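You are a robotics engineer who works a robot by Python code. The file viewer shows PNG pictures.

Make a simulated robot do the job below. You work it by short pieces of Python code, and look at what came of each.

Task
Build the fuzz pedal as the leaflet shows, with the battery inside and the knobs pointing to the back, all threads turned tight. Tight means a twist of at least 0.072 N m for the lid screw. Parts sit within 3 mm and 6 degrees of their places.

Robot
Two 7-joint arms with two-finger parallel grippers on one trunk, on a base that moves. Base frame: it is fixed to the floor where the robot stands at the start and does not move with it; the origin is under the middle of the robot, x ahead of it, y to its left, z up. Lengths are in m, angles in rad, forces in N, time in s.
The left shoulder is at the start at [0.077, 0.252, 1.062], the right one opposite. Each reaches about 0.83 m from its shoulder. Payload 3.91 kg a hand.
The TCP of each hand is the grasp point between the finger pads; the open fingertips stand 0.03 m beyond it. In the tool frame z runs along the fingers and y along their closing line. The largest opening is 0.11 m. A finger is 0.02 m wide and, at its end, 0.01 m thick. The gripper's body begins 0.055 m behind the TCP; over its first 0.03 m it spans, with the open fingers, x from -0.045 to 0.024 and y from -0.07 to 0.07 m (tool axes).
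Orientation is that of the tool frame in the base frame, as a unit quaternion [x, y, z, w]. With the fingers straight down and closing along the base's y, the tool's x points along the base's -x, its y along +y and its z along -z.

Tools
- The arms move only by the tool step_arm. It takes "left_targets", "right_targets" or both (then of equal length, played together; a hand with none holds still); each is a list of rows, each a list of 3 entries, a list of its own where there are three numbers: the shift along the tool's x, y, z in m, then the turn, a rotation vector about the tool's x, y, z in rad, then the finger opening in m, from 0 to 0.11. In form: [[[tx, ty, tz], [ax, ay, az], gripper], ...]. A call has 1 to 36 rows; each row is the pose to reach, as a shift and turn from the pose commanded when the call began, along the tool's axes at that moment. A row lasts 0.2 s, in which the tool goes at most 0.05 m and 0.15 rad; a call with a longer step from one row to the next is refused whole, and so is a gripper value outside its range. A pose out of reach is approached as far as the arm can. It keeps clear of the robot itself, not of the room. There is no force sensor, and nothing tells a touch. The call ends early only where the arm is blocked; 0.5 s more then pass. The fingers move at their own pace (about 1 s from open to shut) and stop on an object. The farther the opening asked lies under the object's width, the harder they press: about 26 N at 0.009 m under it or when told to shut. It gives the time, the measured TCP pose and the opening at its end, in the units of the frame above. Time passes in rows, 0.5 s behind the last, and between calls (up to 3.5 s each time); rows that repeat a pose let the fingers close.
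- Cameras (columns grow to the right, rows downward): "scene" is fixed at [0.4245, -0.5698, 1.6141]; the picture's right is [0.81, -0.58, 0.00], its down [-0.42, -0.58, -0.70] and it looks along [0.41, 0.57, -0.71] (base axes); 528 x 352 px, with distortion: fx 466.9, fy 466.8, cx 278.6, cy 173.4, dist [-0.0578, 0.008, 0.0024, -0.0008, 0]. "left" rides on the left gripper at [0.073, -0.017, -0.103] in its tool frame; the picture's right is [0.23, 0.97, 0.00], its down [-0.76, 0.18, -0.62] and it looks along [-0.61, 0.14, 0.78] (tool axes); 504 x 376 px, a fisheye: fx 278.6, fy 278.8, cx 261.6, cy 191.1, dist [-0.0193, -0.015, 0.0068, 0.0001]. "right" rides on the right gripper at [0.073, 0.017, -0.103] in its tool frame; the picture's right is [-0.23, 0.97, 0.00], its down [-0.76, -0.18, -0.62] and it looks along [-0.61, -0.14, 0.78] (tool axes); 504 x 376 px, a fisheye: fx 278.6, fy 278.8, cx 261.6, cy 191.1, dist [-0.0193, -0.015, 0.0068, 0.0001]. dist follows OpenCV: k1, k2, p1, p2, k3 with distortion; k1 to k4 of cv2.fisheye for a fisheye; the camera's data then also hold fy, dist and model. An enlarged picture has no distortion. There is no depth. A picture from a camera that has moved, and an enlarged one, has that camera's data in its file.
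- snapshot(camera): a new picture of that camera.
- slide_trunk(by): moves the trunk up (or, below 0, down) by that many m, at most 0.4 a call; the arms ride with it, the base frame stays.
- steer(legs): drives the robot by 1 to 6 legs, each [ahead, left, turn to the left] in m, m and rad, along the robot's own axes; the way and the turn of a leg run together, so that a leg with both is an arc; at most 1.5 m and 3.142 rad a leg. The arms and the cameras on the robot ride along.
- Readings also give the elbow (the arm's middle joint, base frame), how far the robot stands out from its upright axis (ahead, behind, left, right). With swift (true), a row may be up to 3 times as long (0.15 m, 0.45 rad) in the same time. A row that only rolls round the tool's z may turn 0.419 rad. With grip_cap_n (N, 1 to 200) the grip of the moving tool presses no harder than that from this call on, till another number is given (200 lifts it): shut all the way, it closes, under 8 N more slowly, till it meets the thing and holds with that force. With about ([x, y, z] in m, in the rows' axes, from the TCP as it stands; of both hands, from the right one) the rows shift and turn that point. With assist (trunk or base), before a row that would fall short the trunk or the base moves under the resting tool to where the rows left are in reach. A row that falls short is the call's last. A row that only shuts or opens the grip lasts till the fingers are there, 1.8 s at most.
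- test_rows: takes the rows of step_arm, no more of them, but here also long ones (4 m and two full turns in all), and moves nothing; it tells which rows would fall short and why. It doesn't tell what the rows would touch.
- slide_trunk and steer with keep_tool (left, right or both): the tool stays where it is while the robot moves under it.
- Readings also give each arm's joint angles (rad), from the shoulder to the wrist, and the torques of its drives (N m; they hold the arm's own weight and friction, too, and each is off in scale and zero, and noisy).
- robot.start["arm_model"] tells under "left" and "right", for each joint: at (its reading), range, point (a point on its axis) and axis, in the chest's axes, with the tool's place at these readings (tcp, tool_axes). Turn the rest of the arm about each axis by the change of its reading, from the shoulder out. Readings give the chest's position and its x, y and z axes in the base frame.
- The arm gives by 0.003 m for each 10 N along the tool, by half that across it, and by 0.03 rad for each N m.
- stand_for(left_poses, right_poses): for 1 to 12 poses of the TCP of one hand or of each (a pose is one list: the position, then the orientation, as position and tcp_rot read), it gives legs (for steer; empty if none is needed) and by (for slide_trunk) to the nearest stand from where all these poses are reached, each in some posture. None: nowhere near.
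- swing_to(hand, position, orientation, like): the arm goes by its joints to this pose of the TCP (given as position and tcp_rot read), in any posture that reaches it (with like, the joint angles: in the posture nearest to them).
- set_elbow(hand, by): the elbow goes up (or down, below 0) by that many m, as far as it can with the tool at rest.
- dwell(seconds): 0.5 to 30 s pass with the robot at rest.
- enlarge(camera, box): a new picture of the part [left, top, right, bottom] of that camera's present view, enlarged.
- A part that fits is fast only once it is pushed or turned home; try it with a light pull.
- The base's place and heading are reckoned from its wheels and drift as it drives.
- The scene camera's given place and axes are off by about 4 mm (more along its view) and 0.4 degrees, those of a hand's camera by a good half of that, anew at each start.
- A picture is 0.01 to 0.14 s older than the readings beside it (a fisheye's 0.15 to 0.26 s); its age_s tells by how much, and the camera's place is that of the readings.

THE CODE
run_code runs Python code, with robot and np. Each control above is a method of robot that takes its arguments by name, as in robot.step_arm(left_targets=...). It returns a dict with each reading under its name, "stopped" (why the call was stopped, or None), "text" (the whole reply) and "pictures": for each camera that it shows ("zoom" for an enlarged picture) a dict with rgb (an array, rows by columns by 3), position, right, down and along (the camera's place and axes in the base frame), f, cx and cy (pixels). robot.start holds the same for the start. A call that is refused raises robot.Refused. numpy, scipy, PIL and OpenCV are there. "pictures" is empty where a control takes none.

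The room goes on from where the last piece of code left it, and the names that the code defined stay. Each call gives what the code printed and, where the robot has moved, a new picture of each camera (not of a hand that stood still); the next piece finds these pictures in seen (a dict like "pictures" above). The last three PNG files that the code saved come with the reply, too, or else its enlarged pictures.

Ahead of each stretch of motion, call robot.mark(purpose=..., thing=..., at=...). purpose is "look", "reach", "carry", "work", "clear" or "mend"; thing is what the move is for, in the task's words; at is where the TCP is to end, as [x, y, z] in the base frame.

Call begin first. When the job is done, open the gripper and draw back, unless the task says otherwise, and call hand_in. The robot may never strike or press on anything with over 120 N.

Request:
begin()

```text
The code runs in /workdir/runs/start0.
time_s: 0.0
left_position: [0.4519, 0.2346, 1.0702]
left_tcp_rot: [0.0, 1.0, -0.001, -0.001]
left_grip_width: 0.11
left_joint angles: [2.332, 0.819, -1.196, 1.89, -1.255, 2.011, -1.972]
left_joint torques: [11.66, -3.17, 9.56, 0.39, 0.04, -0.03, 0.25]
left_elbow: [0.3167, 0.4762, 1.1232]
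right_position: [0.3225, -0.1737, 1.0346]
right_tcp_rot: [0.0, 1.0, 0.0, 0.0]
right_grip_width: 0.1102
right_joint angles: [2.136, 0.691, -0.932, 2.347, -1.087, 2.011, -1.374]
right_joint torques: [14.2, -0.38, 5.44, -4.14, 0.08, -0.2, 0.05]
right_elbow: [0.3466, -0.4464, 1.0799]
trunk travel left (down, up): [-0.325, 0.189]
robot x, y, heading: [0.0029, 0.0004, -0.001]
stands out: [0.5, 0.311, 0.551, 0.522]
chest position: [0.0595, 0.0, 1.0732]
chest axes: [[0.8457, 0.0, -0.5337], [0.0, 1.0, 0.0], [0.5337, 0.0, 0.8457]]
at 0 s; pictures: scene, right, left
```

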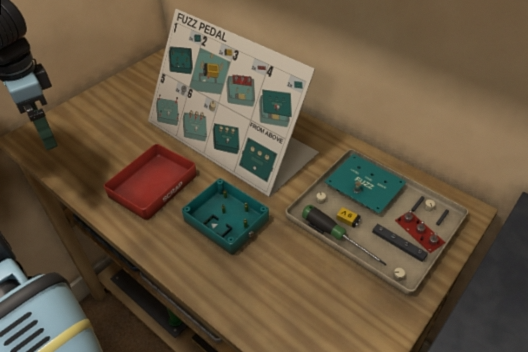

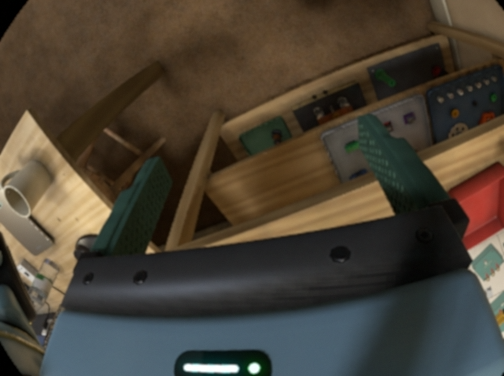

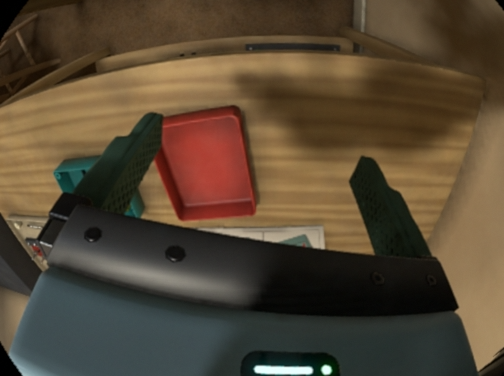

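```python
from PIL import Image
import cv2
def save(p,name,scale=1):
    im=Image.fromarray(p['rgb'] if isinstance(p,dict) else p)
    if scale!=1: im=im.resize((int(im.width*scale),int(im.height*scale)),Image.LANCZOS)
    im.save(name)
print(robot.start.keys())
print({k:(v if k!='rgb' else v.shape) for k,v in robot.start['pictures']['scene'].items()})
r=robot.enlarge(camera='scene',box=[140,0,330,200]); z=r['pictures']['zoom']; print({k:(v if k!='rgb' else v.shape) for k,v in z.items()}); save(z,'a.png')
r=robot.enlarge(camera='scene',box=[280,140,480,300]); save(r['pictures']['zoom'],'b.png')
r=robot.enlarge(camera='scene',box=[95,135,285,265]); save(r['pictures']['zoom'],'c.png')
print(robot.start['arm_model'])
```

```text
dict_keys(['stopped', 'text', 'time_s', 'left_position', 'left_tcp_rot', 'left_grip_width', 'left_joint angles', 'left_joint torques', 'left_elbow', 'right_position', 'right_tcp_rot', 'right_grip_width', 'right_joint angles', 'right_joint torques', 'right_elbow', 'trunk travel left (down, up)', 'robot x, y, heading', 'stands out', 'chest position', 'chest axes', 'pictures', 'arm_model'])
{'position': array([ 0.4245, -0.5698,  1.6141]), 'right': array([ 0.813 , -0.5823,  0.    ]), 'down': array([-0.4156, -0.5802, -0.7005]), 'along': array([ 0.4079,  0.5695, -0.7137]), 'f': 466.9, 'cx': 278.6, 'cy': 173.4, 'fy': 466.8, 'dist': array([-0.0578,  0.008 ,  0.0024, -0.0008,  0.    ]), 'model': 'radial', 'age_s': 0.024, 'rgb': (352, 528, 3)}
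{'position': array([ 0.4245, -0.5698,  1.6141]), 'right': array([ 0.813 , -0.5823,  0.    ]), 'down': array([-0.4156, -0.5802, -0.7005]), 'along': array([ 0.4079,  0.5695, -0.7137]), 'f': 815.1, 'cx': 341.2, 'cy': 307.6, 'age_s': 0.024, 'rgb': (354, 528, 3)}
{'left': {'at': [2.33106, 0.81838, -1.19538, 1.89037, -1.25472, 2.00992, -1.97187], 'range': [[-1.15192, 2.96706], [-0.40143, 2.56563], [-2.56563, 2.56563], [0.03491, 2.51327], [-2.86234, 2.86234], [-2.00713, 2.00713], [-3.00197, 3.00197]], 'point': [[0.02, 0.182, 0.0], [0.02, 0.252, 0.0], [0.0694, 0.3249, 0.047], [0.192, 0.4759, 0.1787], [0.2154, 0.4088, 0.253], [0.2304, 0.2348, 0.3676], [0.2598, 0.2348, 0.3211]], 'axis': [[0.0, -1.0, 0.0], [-0.6891, 0.0, 0.7247], [-0.4952, -0.7301, -0.4709], [0.8351, -0.2505, -0.4898], [-0.0719, 0.833, -0.5486], [0.778, 0.391, 0.4918], [-0.5343, 0.0002, 0.8453]], 'slides': [False, False, False, False, False, False, False], 'tcp': [0.332, 0.2348, 0.207], 'tool_axes': [[-0.8453, -0.0006, -0.5343], [-0.0004, 1.0, -0.0005], [0.5343, -0.0002, -0.8453]]}, 'right': {'at': [2.13593, 0.69098, -0.93148, 2.34782, -1.08804, 2.00992, -1.37427], 'range': [[-1.15192, 2.96706], [-0.40143, 2.56563], [-2.56563, 2.56563], [0.03491, 2.51327], [-2.86234, 2.86234], [-2.00713, 2.00713], [-3.00197, 3.00197]], 'point': [[0.02, -0.182, 0.0], [0.02, -0.252, 0.0], [0.085, -0.3156, 0.0412], [0.24, -0.4455, 0.1607], [0.2193, -0.3589, 0.2119], [0.1407, -0.1734, 0.2673], [0.17, -0.1734, 0.2208]], 'axis': [[0.0, -1.0, 0.0], [0.5356, 0.0, -0.8445], [0.6508, -0.6373, 0.4127], [-0.7509, -0.4598, 0.4741], [-0.3762, 0.8878, 0.2652], [-0.8293, -0.195, -0.5236], [0.5339, -0.0001, -0.8456]], 'slides': [False, False, False, False, False, False, False], 'tcp': [0.2421, -0.1734, 0.1067], 'tool_axes': [[-0.8456, 0.0003, -0.5339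], [0.0003, 1.0, 0.0001], [0.5339, -0.0001, -0.8456]]}}
at 0 s; pictures: a.png, b.png, c.png
```

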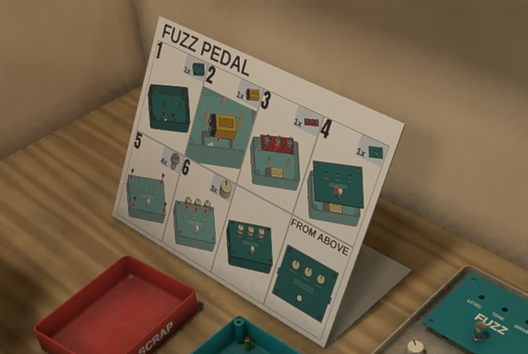

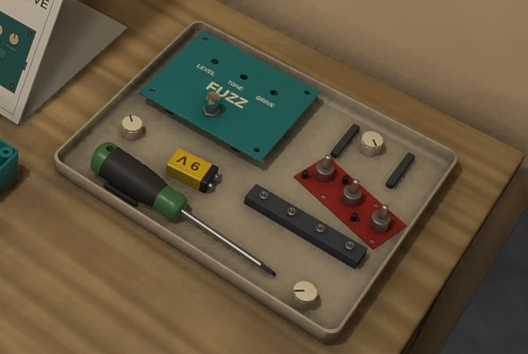

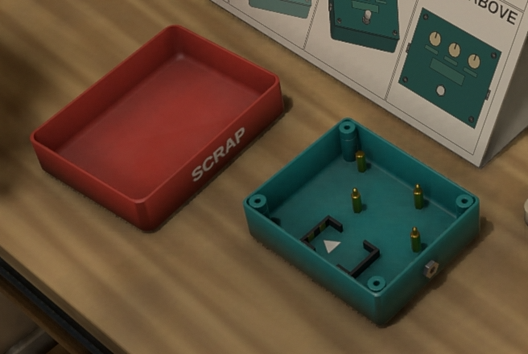

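```python
def zoom(cam,box,name=None,scale=1):
    z=robot.enlarge(camera=cam,box=[int(b) for b in box])['pictures']['zoom']
    if name: save(z,name,scale)
    return z
z1=zoom('scene',[155,20,245,100],'a.png',2)
z2=zoom('scene',[215,45,315,135],'b.png',2)
z3=zoom('scene',[145,70,225,150],'c.png',2)
```

```text
at 0 s; pictures: a.png, b.png, c.png
```

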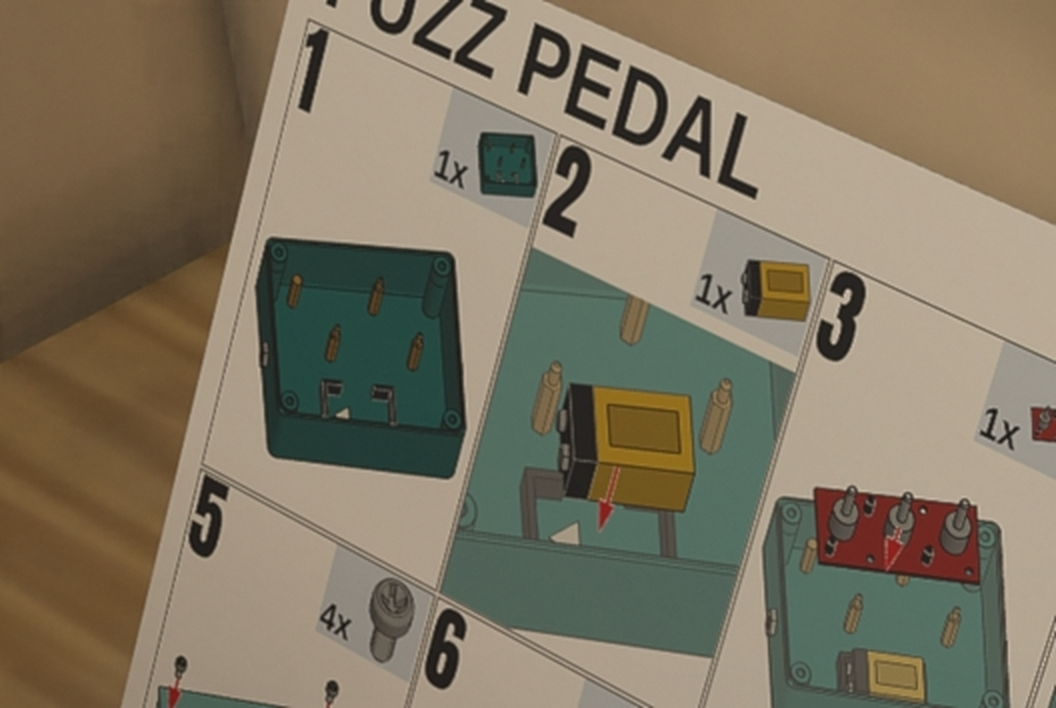

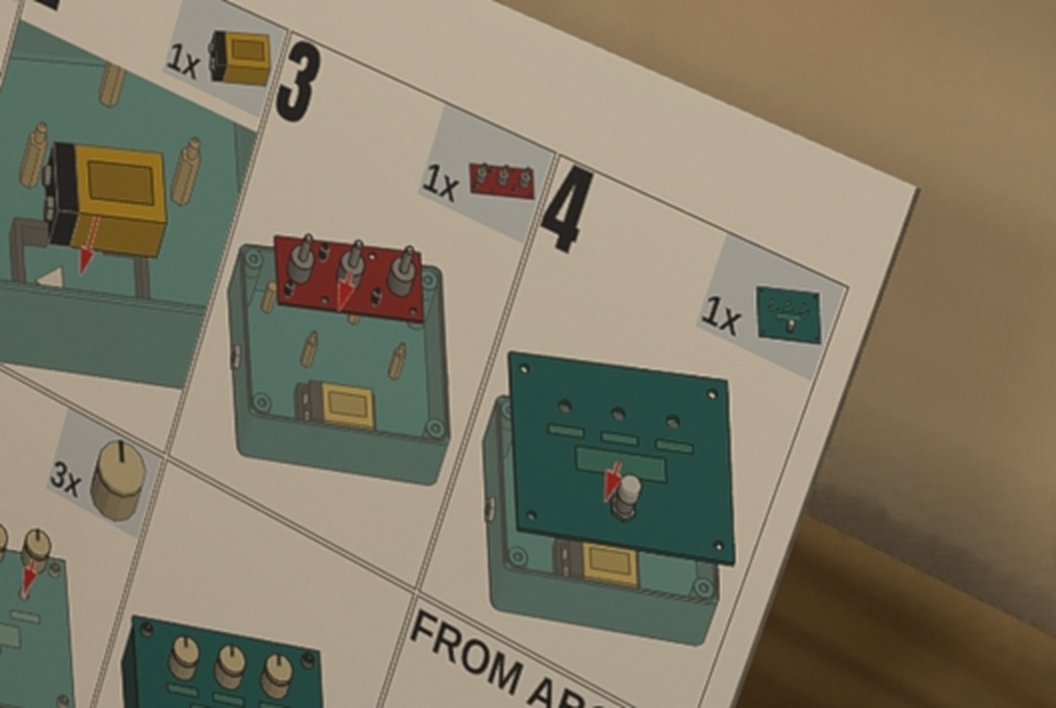

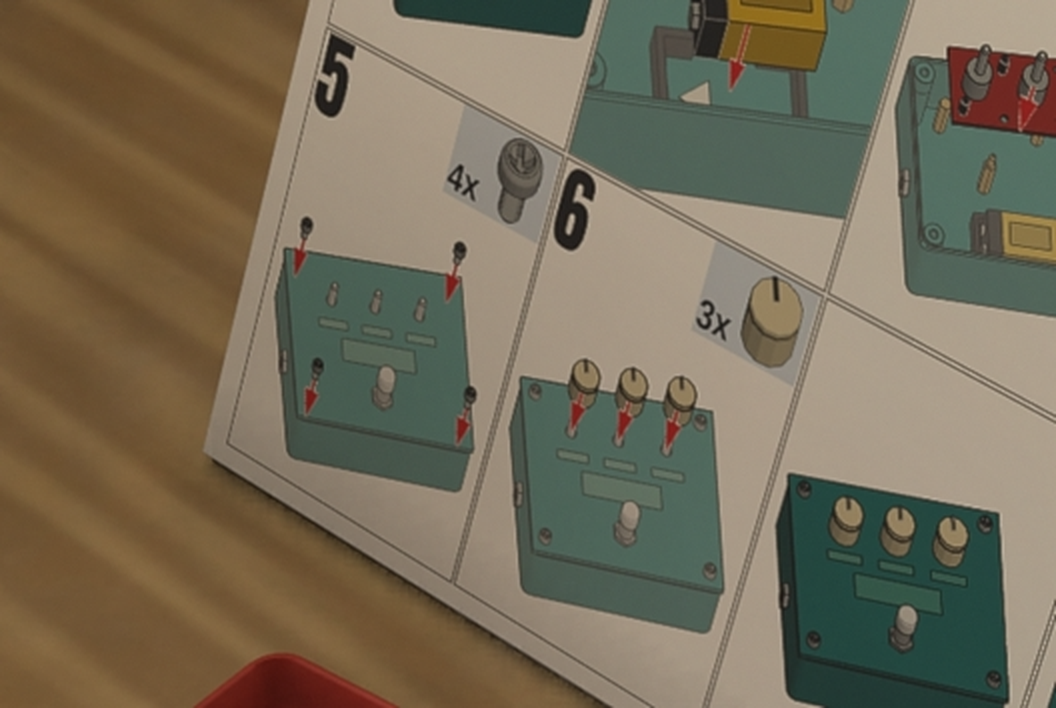

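```python
z1=zoom('scene',[200,110,295,195],'a.png',2)
z2=zoom('scene',[178,172,278,258],'b.png',2)
z3=zoom('scene',[320,145,415,220],'c.png',2)
```

```text
at 0 s; pictures: a.png, b.png, c.png
```

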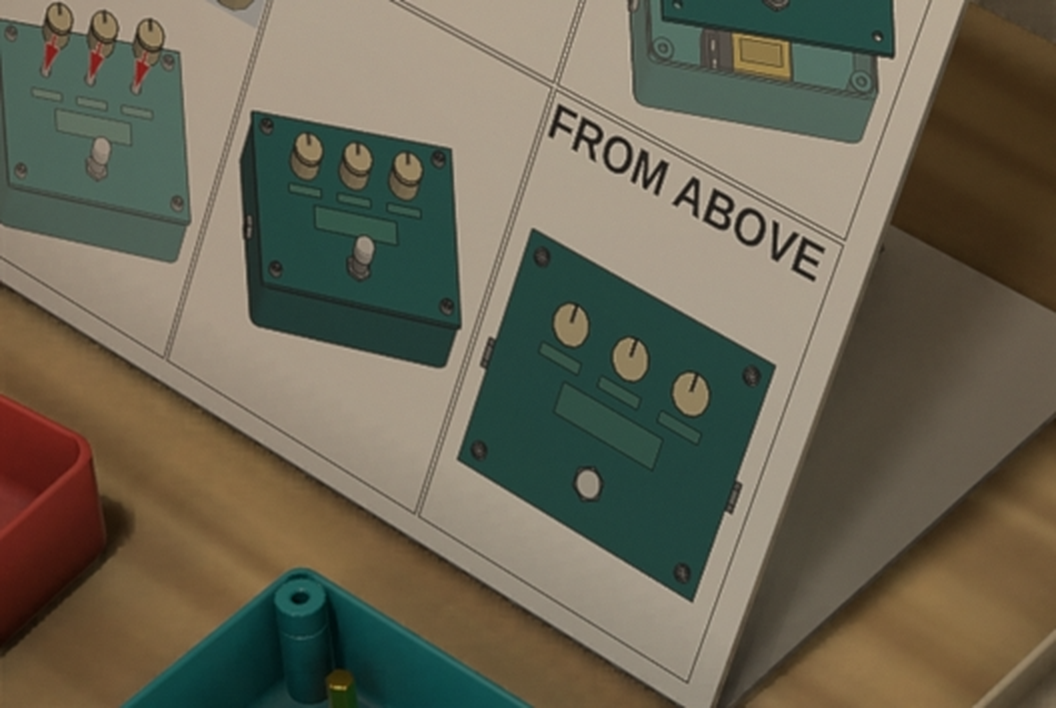

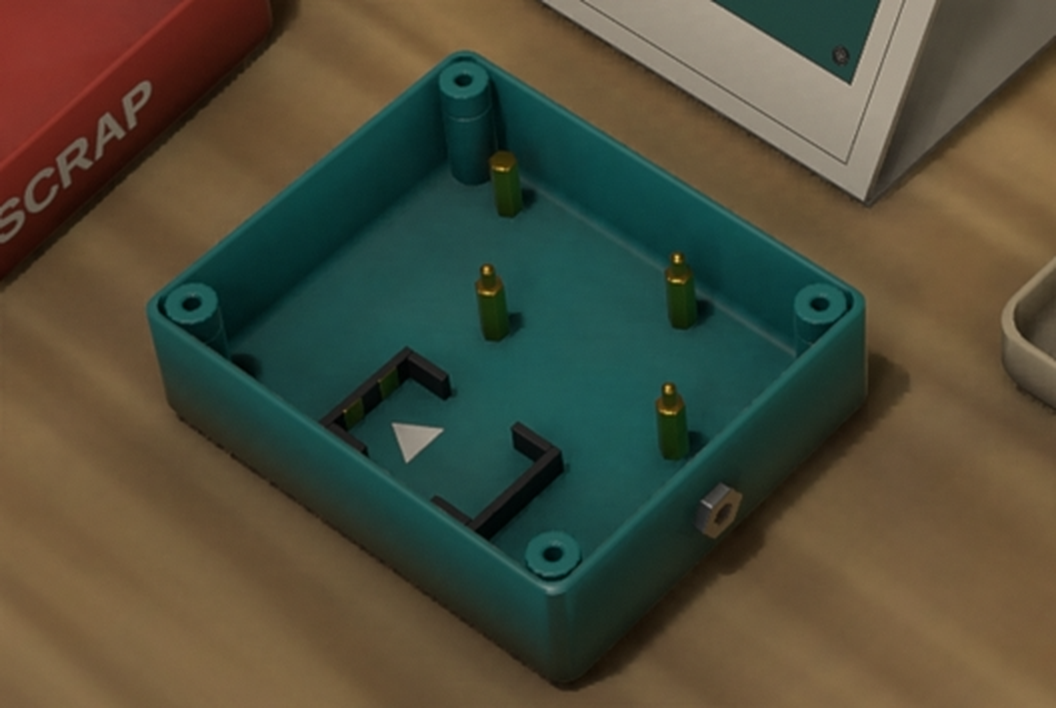

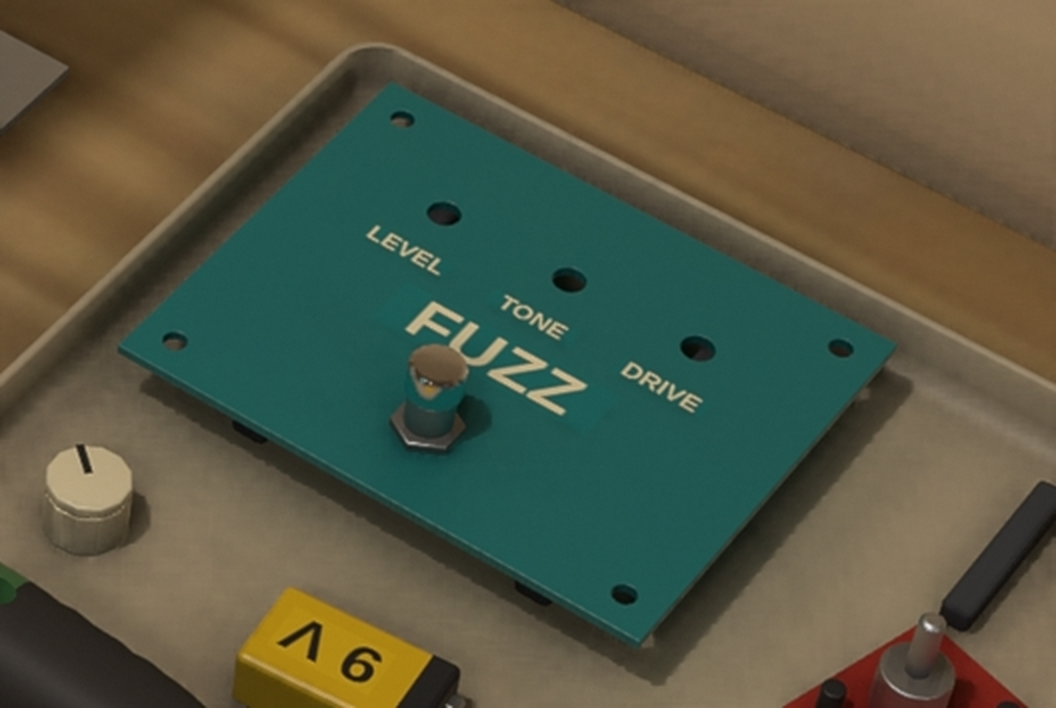

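```python
z1=zoom('scene',[385,190,460,260],'a.png',2)
z2=zoom('scene',[360,215,440,290],'b.png',2)
z3=zoom('scene',[295,185,390,270],'c.png',2)
```

```text
at 0 s; pictures: a.png, b.png, c.png
```

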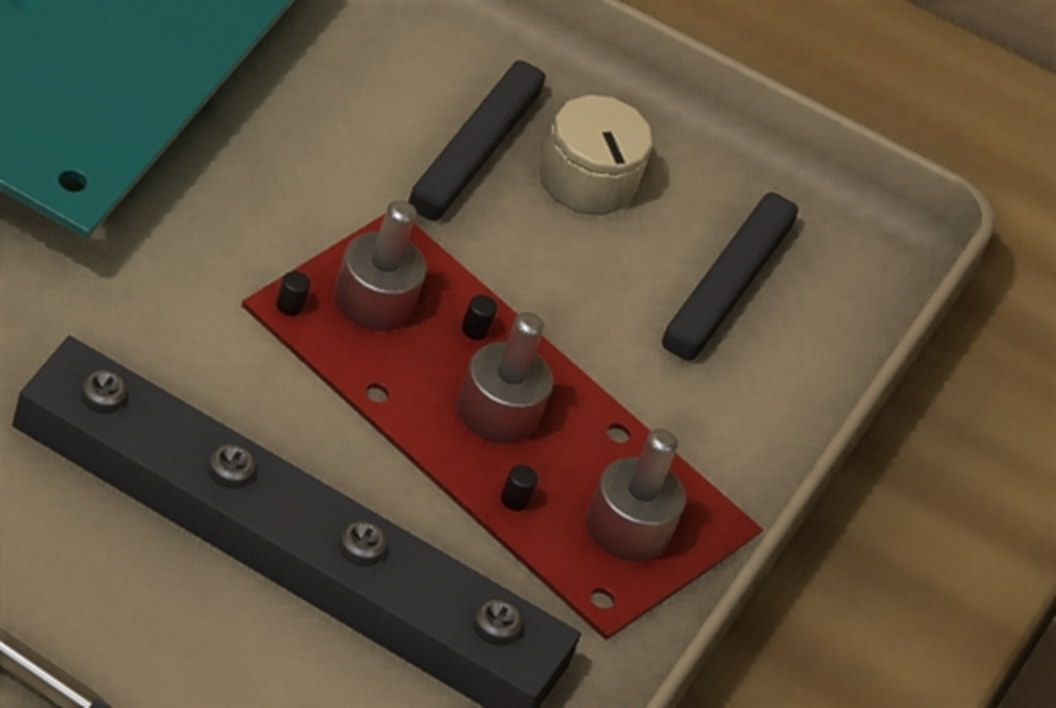

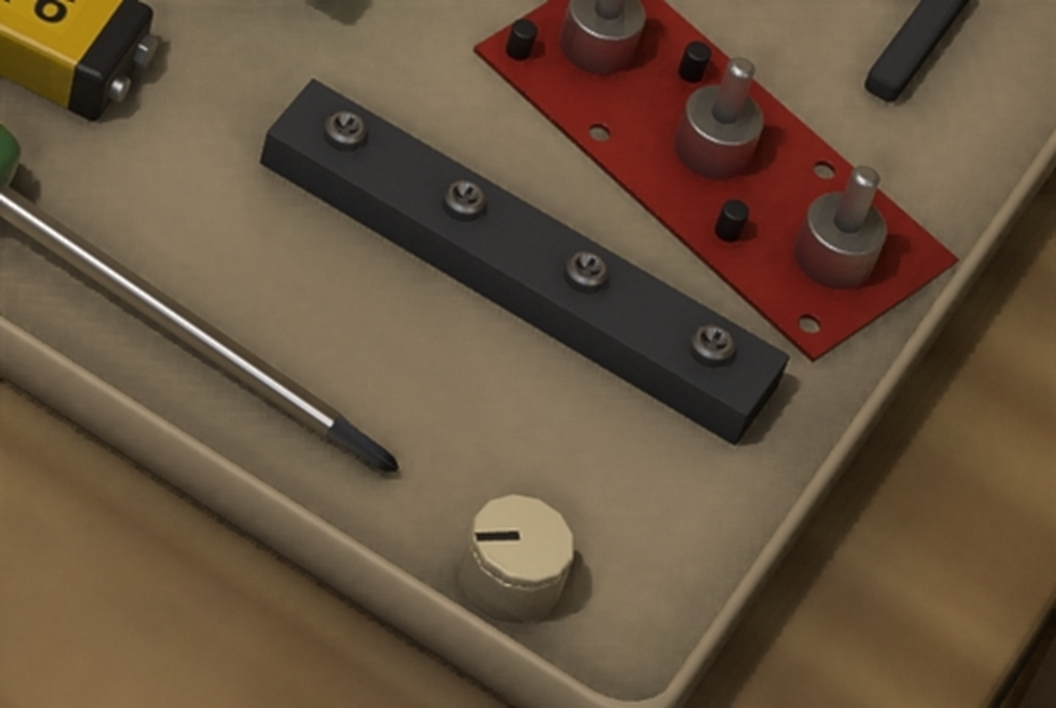

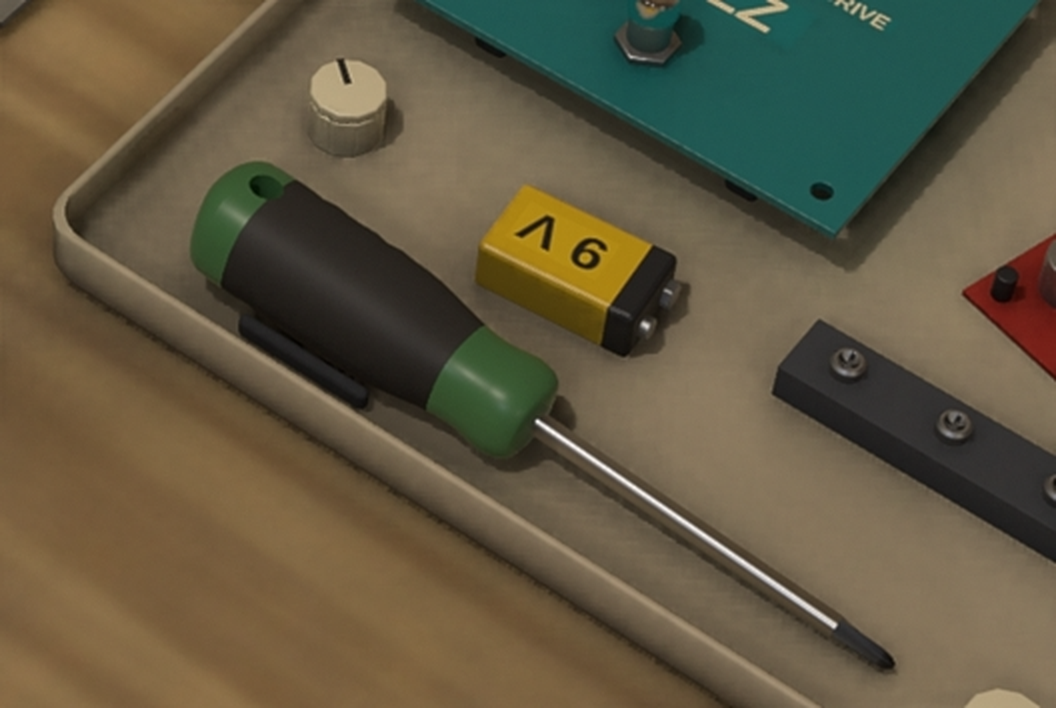

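```python
from scipy.spatial.transform import Rotation as Rot
from scipy.optimize import least_squares
np.set_printoptions(precision=4,suppress=True,linewidth=150)
def camR(p): return np.stack([p['right'],p['down'],p['along']],1)
def Kof(p): return np.array([[p['f'],0,p['cx']],[0,p.get('fy',p['f']),p['cy']],[0,0,1.]])
def ray(p,uv):
    uv=np.array(uv,float).reshape(1,1,2); m=p.get('model')
    if m=='radial': n=cv2.undistortPoints(uv,Kof(p),np.array(p['dist'],float))[0,0]
    elif m is not None and 'fish' in m: n=cv2.fisheye.undistortPoints(uv,Kof(p),np.array(p['dist'],float))[0,0]
    else: n=(uv[0,0]-[p['cx'],p['cy']])/p['f']
    d=camR(p)@np.array([n[0],n[1],1.]); return np.array(p['position'],float),d/np.linalg.norm(d)
def proj(p,X):
    X=np.atleast_2d(np.array(X,float)); c=(X-p['position'])@camR(p); m=p.get('model')
    if m=='radial': uv=cv2.projectPoints(c,np.zeros(3),np.zeros(3),Kof(p),np.array(p['dist'],float))[0][:,0]
    elif m is not None and 'fish' in m: uv=cv2.fisheye.projectPoints(c[None],np.zeros(3),np.zeros(3),Kof(p),np.array(p['dist'],float))[0][0]
    else: uv=c[:,:2]/c[:,2:]*p['f']+[p['cx'],p['cy']]
    return uv if len(uv)>1 else uv[0]
def onz(p,uv,z):
    o,d=ray(p,uv); return o+d*(z-o[2])/d[2]
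def tri(*obs):
    A=np.zeros((3,3));b=np.zeros(3);rs=[]
    for p,uv in obs:
        o,d=ray(p,uv); M=np.eye(3)-np.outer(d,d); A+=M;b+=M@o; rs.append((o,M))
    X=np.linalg.solve(A,b); return X,[round(float(np.linalg.norm(M@(X-o))),4) for o,M in rs]
S0=robot.start['pictures']
print(S0['left']['model'],S0['left']['position'])
zl=zoom('left',[40,90,280,240],'a.png',2)
zs=zoom('scene',[95,135,285,265],'b.png',2)
print({k:v for k,v in zl.items() if k!='rgb'}, zl['rgb'].shape)
save(S0['scene'],'c.png',2)
```

```text
fisheye [0.3776 0.2178 1.1727]
{'position': array([0.3776, 0.2178, 1.1727]), 'right': array([-0.2271,  0.9739,  0.0003]), 'down': array([0.7609, 0.1773, 0.6242]), 'along': array([ 0.6079,  0.1421, -0.7812]), 'f': 419.8, 'cx': 474.6, 'cy': 310.7, 'age_s': 0.236} (504, 504, 3)
at 0 s; pictures: a.png, b.png, c.png
```

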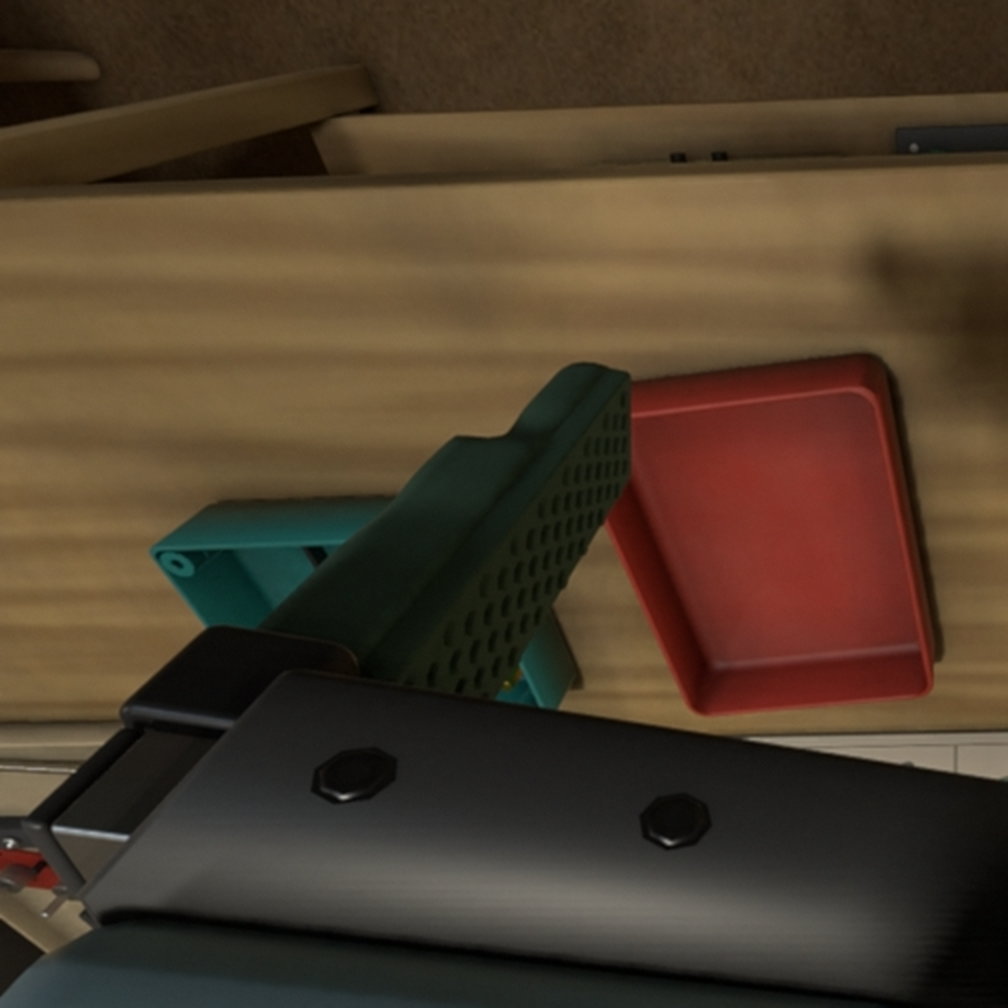

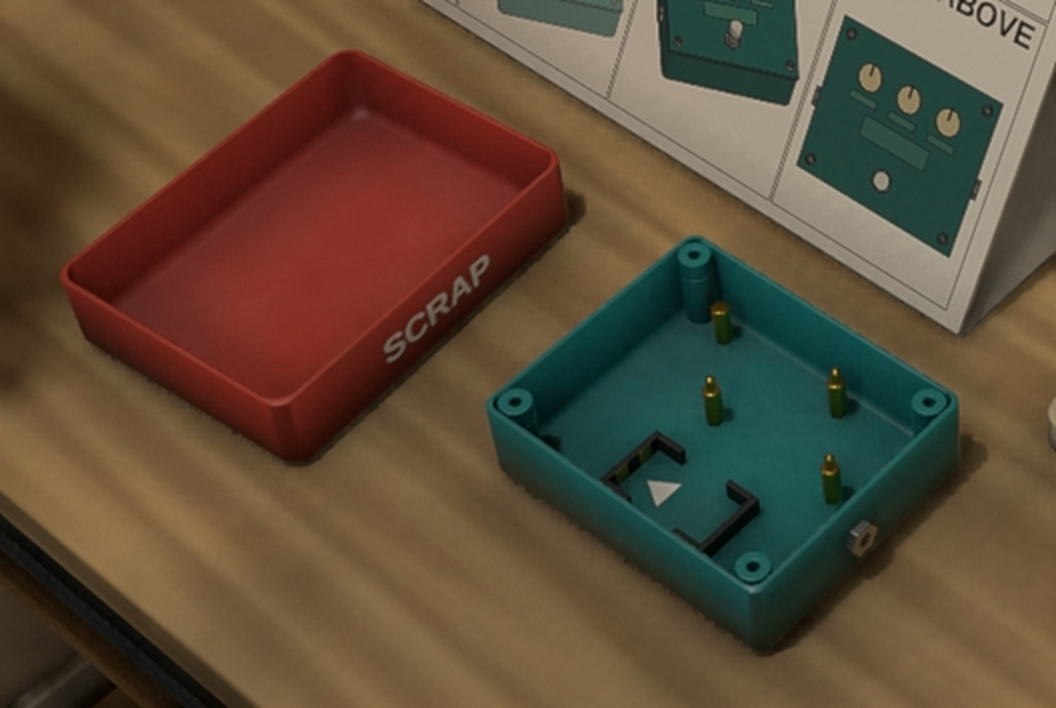

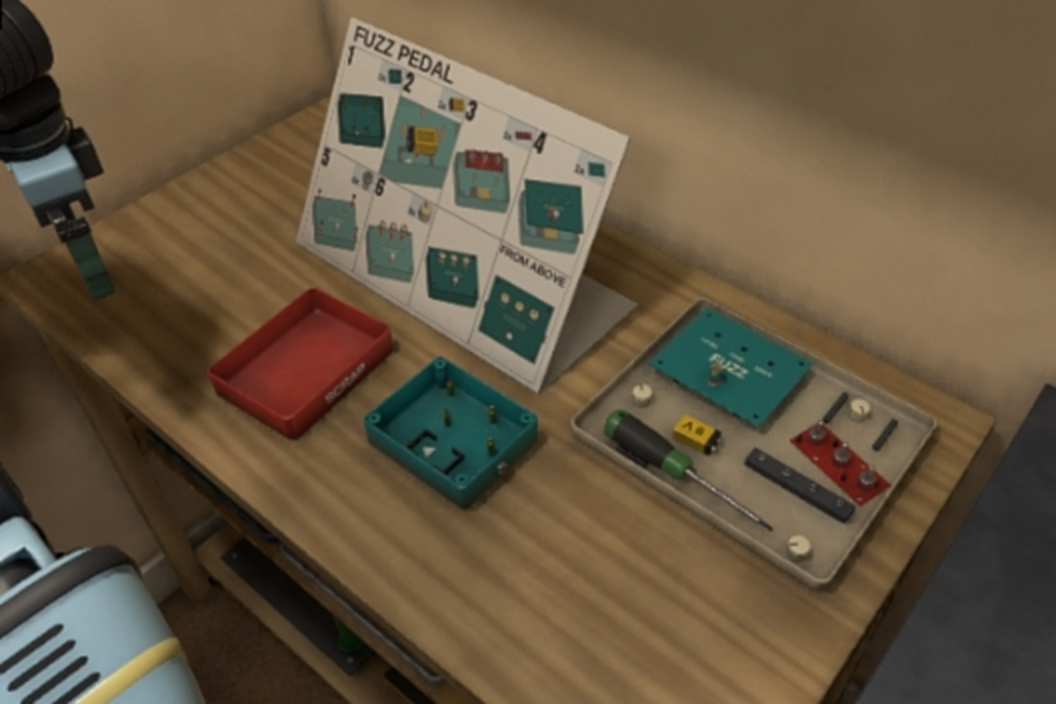

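```python
h=lambda u,v,s=2:((u+.5)/s-.5,(v+.5)/s-.5)
print('boss FR',tri((zl,h(176,563)),(zs,h(753,567))))
print('tray BL',tri((zl,h(930,692)),(zs,h(348,50))))
print('tray FL',tri((zl,h(874,391)),(zs,h(63,272))))
print('tray BR',tri((zl,h(699,712)),(zs,h(556,157))))
print('tray FL bottom',tri((zl,h(880,358)),(zs,h(84,336))))
```

```text
boss FR (array([ 0.666 , -0.0682,  0.8658]), [0.0034, 0.0034])
tray BL (array([0.6681, 0.2764, 0.8648]), [0.0038, 0.0038])
tray FL (array([0.5157, 0.2204, 0.8663]), [0.0032, 0.0032])
tray BR (array([0.7103, 0.163 , 0.8643]), [0.0042, 0.0042])
tray FL bottom (array([0.5154, 0.2202, 0.8296]), [0.0017, 0.0017])
at 0 s; pictures: none, as the robot has not moved
```

```python
ZE=zoom('scene',[178,172,278,258]); ZL=zoom('scene',[320,145,415,220]); ZB=zoom('scene',[385,190,460,260]); ZS=zoom('scene',[360,215,440,290]); ZD=zoom('scene',[295,185,390,270])
T=0.831
for n,uv in dict(BL=(463,80),FL=(191,303),BR=(819,304),FR=(552,553)).items(): print('boss',n,onz(ZE,h(*uv),0.866))
for n,uv in dict(BL=(402,119),FL=(175,341),BR=(840,348),FR=(623,594)).items(): print('lid',n,onz(ZL,h(*uv),0.845))
def rectify(p,c,yaw,w,hh,z,res=0.0005):
    # image up = direction yaw, image right = yaw-90
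    ex=np.array([np.cos(yaw),np.sin(yaw),0]); ey=np.array([-np.sin(yaw),np.cos(yaw),0])
    nu,nv=int(w/res),int(hh/res)
    U,V=np.meshgrid((np.arange(nu)-nu/2)*res,(np.arange(nv)-nv/2)*res)
    X=np.array([c[0],c[1],z])-V[...,None]*ex-U[...,None]*ey
    uv=proj(p,X.reshape(-1,3)).reshape(nv,nu,2).astype(np.float32)
    return cv2.remap(p['rgb'],uv[...,0],uv[...,1],cv2.INTER_CUBIC)
im=rectify(S0['scene'],(0.8,-0.05),0,1.2,1.0,T,0.001)
for x in np.arange(0.3,1.31,0.1):
    v=int(500-(x-0.8)*1000); cv2.line(im,(0,v),(1200,v),(255,255,255),1); cv2.putText(im,'%.1f'%x,(0,v),0,0.5,(255,255,0))
for y in np.arange(-0.6,0.56,0.1):
    u=int(600-(y+0.05)*1000); cv2.line(im,(u,0),(u,1000),(255,255,255),1); cv2.putText(im,'%.1f'%y,(u,15),0,0.5,(255,255,0))
save(im,'a.png')
```

```text
boss BL [0.7319 0.0819 0.866 ]
boss FL [0.6356 0.0546 0.866 ]
boss BR [ 0.7655 -0.0388  0.866 ]
boss FR [ 0.6693 -0.0659  0.866 ]
lid BL [ 1.0427 -0.0179  0.845 ]
lid FL [ 0.9454 -0.0441  0.845 ]
lid BR [ 1.0746 -0.1395  0.845 ]
lid FR [ 0.9773 -0.1654  0.845 ]
at 0 s; pictures: a.png
```

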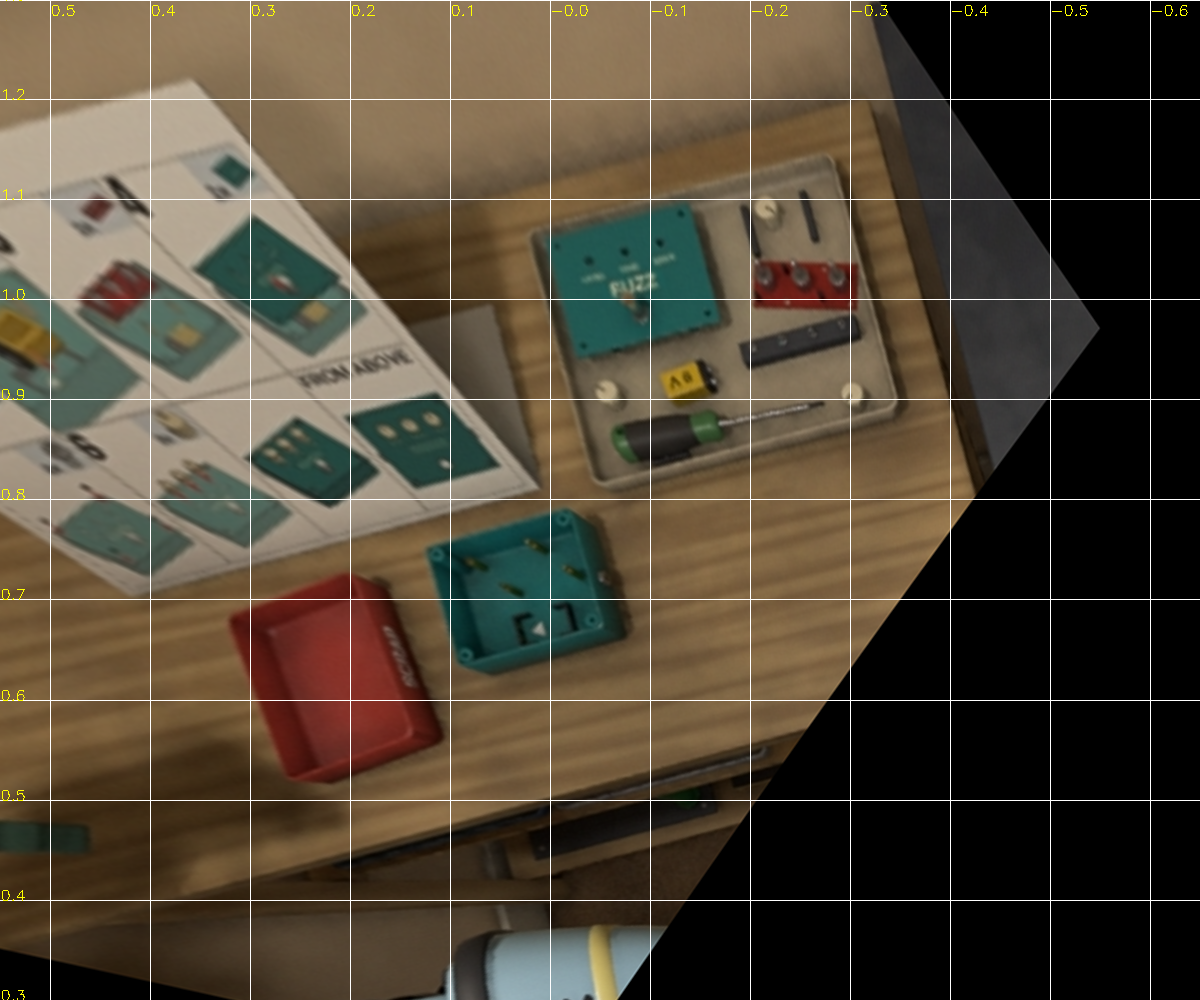

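```python
YAW=np.radians(15.4)
eu=np.array([np.cos(YAW),np.sin(YAW),0]); ev=np.array([-np.sin(YAW),np.cos(YAW),0]); ez=np.array([0,0,1.])
def uvz(X): X=np.array(X); return np.array([X@eu,X@ev,X[2]])
R0=Rot.from_quat([0,1,0,0])
def down(yaw): return Rot.from_euler('z',yaw)*R0
def pose(p,R): return [float(x) for x in p]+[float(x) for x in R.as_quat()]
P=dict(knobA=onz(ZD,h(348,90),0.85),knobB=onz(ZB,h(602,130),0.85),knobC=onz(ZS,h(523,538),0.85),bat=onz(ZD,h(577,247),0.851),
 pot2=onz(ZB,h(511,372),0.848),sw=onz(ZL,h(428,424),0.848),s1=onz(ZB,h(104,386),0.848),s4=onz(ZB,h(499,618),0.848),handle=onz(ZD,h(370,305),0.851),tip=onz(ZD,h(893,664),0.845),enc=np.array([0.7006,0.008,0.866]))
for k,v in P.items(): print(k,v,uvz(v))
rp=[pose(P[k]+[0,0,0.025],down(YAW)) for k in ['knobA','knobB','knobC','pot2','sw','enc','s4']]
r=robot.stand_for(right_poses=rp); print(r['text'])
lp=[pose(P['enc']+[0,0,0.17],down(YAW)),pose(P['enc']+[0,0,0.0],down(YAW))]
r=robot.stand_for(right_poses=rp,left_poses=lp); print(r['text'])
lp+=[pose(P['handle']+[0,0,0.02],down(YAW-np.pi/2))]
r=robot.stand_for(right_poses=rp,left_poses=lp); print(r['text'])
```

```text
knobA [ 0.8968 -0.0701  0.85  ] [ 0.8459 -0.3057  0.85  ]
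knobB [ 1.0767 -0.2243  0.85  ] [ 0.9785 -0.5022  0.85  ]
knobC [ 0.8953 -0.3091  0.85  ] [ 0.7811 -0.5358  0.85  ]
bat [ 0.9096 -0.146   0.851 ] [ 0.8382 -0.3823  0.851 ]
pot2 [ 1.0126 -0.2573  0.848 ] [ 0.9079 -0.5169  0.848 ]
sw [ 0.9746 -0.1019  0.848 ] [ 0.9125 -0.357   0.848 ]
s1 [ 0.9418 -0.211   0.848 ] [ 0.8519 -0.4535  0.848 ]
s4 [ 0.9644 -0.2979  0.848 ] [ 0.8507 -0.5433  0.848 ]
handle [ 0.8549 -0.1299  0.851 ] [ 0.7897 -0.3523  0.851 ]
tip [ 0.8896 -0.2799  0.845 ] [ 0.7833 -0.5061  0.845 ]
enc [0.7006 0.008  0.866 ] [ 0.6776 -0.1783  0.866 ]
legs: [[0.3, -0.225, 0.0], [0.0, 0.0, 1.047]]
by: 0.0
legs: [[0.3, -0.225, 0.0], [0.0, 0.0, 0.524]]
by: -0.1
legs: None
by: None
at 0 s; pictures: scene
```

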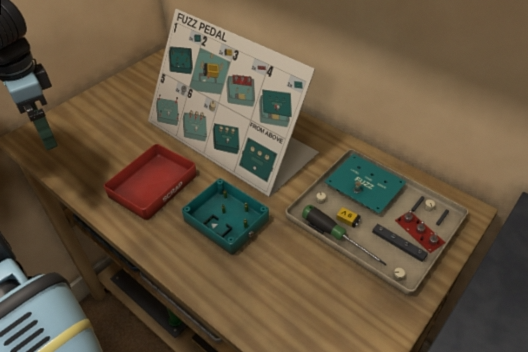

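```python
AM=robot.start['arm_model']
def fk_chest(side,q):
    m=AM[side]; R=np.eye(3); t=np.zeros(3); pts=[];axs=[]
    for i in range(7):
        p=np.array(m['point'][i]); a=np.array(m['axis'][i]); a=a/np.linalg.norm(a)
        pts.append(R@p+t); axs.append(R@a)
        Ri=Rot.from_rotvec(a*(q[i]-m['at'][i])).as_matrix()
        t=t+R@(p-Ri@p); R=R@Ri
    return R@np.array(m['tcp'])+t, R@np.array(m['tool_axes']).T, np.array(pts), np.array(axs)
def fk(side,q,ch):
    p,R,pts,axs=fk_chest(side,q); cp,cR=ch
    return cp+cR@p,cR@R,cp+pts@cR.T,axs@cR.T
def chest(r): return np.array(r['chest position']),np.array(r['chest axes']).T
def ik(side,p,R,ch,q0,w=0.002):
    rg=np.array(AM[side]['range']); Rm=R.as_matrix(); q0=np.clip(q0,rg[:,0]+1e-3,rg[:,1]-1e-3)
    def f(q):
        pp,RR,_,_=fk(side,q,ch)
        return np.r_[pp-p,0.3*Rot.from_matrix(RR@Rm.T).as_rotvec(),w*(q-q0)]
    s=least_squares(f,q0,bounds=(rg[:,0],rg[:,1]),max_nfev=100)
    return s.x,np.linalg.norm(s.fun[:3]),np.linalg.norm(s.fun[3:6])/0.3
ch0=chest(robot.start)
for s in ['left','right']:
    q=np.array(robot.start[s+'_joint angles']); p,R,pts,axs=fk(s,q,ch0); print(s,p,'\n',pts,'\n',axs)
    print(np.linalg.norm(pts[3]-pts[1]),np.linalg.norm(pts[5]-pts[3]),np.linalg.norm(p-pts[5]))
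rng=np.random.default_rng(0)
rg=np.array(AM['right']['range'])
best=0
for q4 in np.linspace(0.035,1,20):
    q=np.array(robot.start['right_joint angles']);q[3]=q4; _,_,pts,_=fk('right',q,ch0); print(round(q4,2),round(np.linalg.norm(pts[5]-pts[1]),3),end='; ')
print()
for kw in [dict(right_poses=[pose(P['knobB']+[0,0,0.025],down(YAW))]),dict(right_poses=[pose(P['knobB']+[0,0,0.025],down(YAW)),pose(P['enc'],down(YAW))]),dict(right_poses=[pose(P['pot2']+[0,0,0.025],down(YAW))]),dict(right_poses=[pose(P['bat']+[0,0,0.025],down(YAW))]),dict(right_poses=[pose(P['enc']+[0,0,0.025],down(YAW))])]:
    print(robot.stand_for(**kw)['text'])
```

```text
left [0.4508 0.2353 1.0713] 
 [[0.0764 0.182  1.0625]
 [0.0764 0.252  1.0625]
 [0.1432 0.3249 1.076 ]
 [0.3171 0.476  1.122 ]
 [0.3766 0.409  1.1724]
 [0.4505 0.2351 1.2613]
 [0.4506 0.2351 1.2063]] 
 [[ 0.     -1.      0.    ]
 [-0.1969  0.      0.9804]
 [-0.6695 -0.7305 -0.1345]
 [ 0.4454 -0.2499 -0.8598]
 [-0.3543  0.8327 -0.4256]
 [ 0.92    0.392   0.0014]
 [-0.0009 -0.001   1.    ]]
0.33414310383771945 0.3086885546940079 0.19004345701611405
right [ 0.3212 -0.1736  1.0342] 
 [[ 0.0764 -0.182   1.0625]
 [ 0.0764 -0.252   1.0625]
 [ 0.1534 -0.3156  1.0627]
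 [ 0.3482 -0.4455  1.081 ]
 [ 0.3581 -0.3589  1.1354]
 [ 0.3214 -0.1734  1.2242]
 [ 0.3213 -0.1734  1.1692]] 
 [[ 0.     -1.      0.    ]
 [ 0.0023  0.     -1.    ]
 [ 0.7706 -0.6373  0.0017]
 [-0.3818 -0.4595  0.802 ]
 [-0.1757  0.8879  0.4251]
 [-0.9809 -0.1948  0.0014]
 [-0.0011 -0.0014 -1.    ]]
0.334170645471016 0.3086476897331144 0.189936604581962
0.04 0.641; 0.09 0.642; 0.14 0.643; 0.19 0.643; 0.24 0.643; 0.29 0.642; 0.34 0.641; 0.39 0.64; 0.44 0.638; 0.49 0.635; 0.54 0.633; 0.59 0.63; 0.64 0.626; 0.7 0.622; 0.75 0.618; 0.8 0.613; 0.85 0.608; 0.9 0.603; 0.95 0.597; 1.0 0.591; 
legs: [[0.3, -0.225, 0.0], [0.0, 0.0, 1.047]]
by: 0.0
legs: [[0.3, -0.225, 0.0], [0.0, 0.0, 1.047]]
by: 0.0
legs: [[0.3, -0.225, 0.0], [0.0, 0.0, 1.047]]
by: 0.0
legs: [[0.225, 0.0, 0.0], [0.0, 0.0, 0.524]]
by: 0.0
legs: [[0.15, 0.075, 0.0]]
by: 0.0
at 0 s; pictures: scene
```

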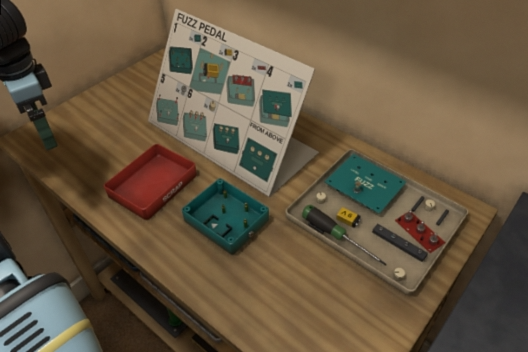

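```python
def zbox(cam_p,X,w=88,hh=58):
    u,v=proj(cam_p,X); return [u-w/2,v-hh/2,u+w/2,v+hh/2]
SC=S0['scene']
Z0={}
Z0['encF']=zoom('scene',zbox(SC,[0.685,0.0,0.84],66,44),'a.png',2)
Z0['encB']=zoom('scene',zbox(SC,[0.725,0.01,0.848],78,52),'b.png',2)
Z0['bat']=zoom('scene',zbox(SC,P['bat'],48,32),'c.png',2)
for k in Z0: print(Z0[k]['f'],Z0[k]['rgb'].shape)
for k in ['knobA','knobB','knobC','pot2','sw','s1','s4','handle','tip']: Z0[k]=zoom('scene',zbox(SC,P[k],60,40))
Z0['leaf1']=zoom('scene',[160,30,250,90]); 
```

```text
3726.0 (354, 528, 3)
3155.7 (354, 528, 3)
5107.3 (354, 528, 3)
at 0 s; pictures: a.png, b.png, c.png
```

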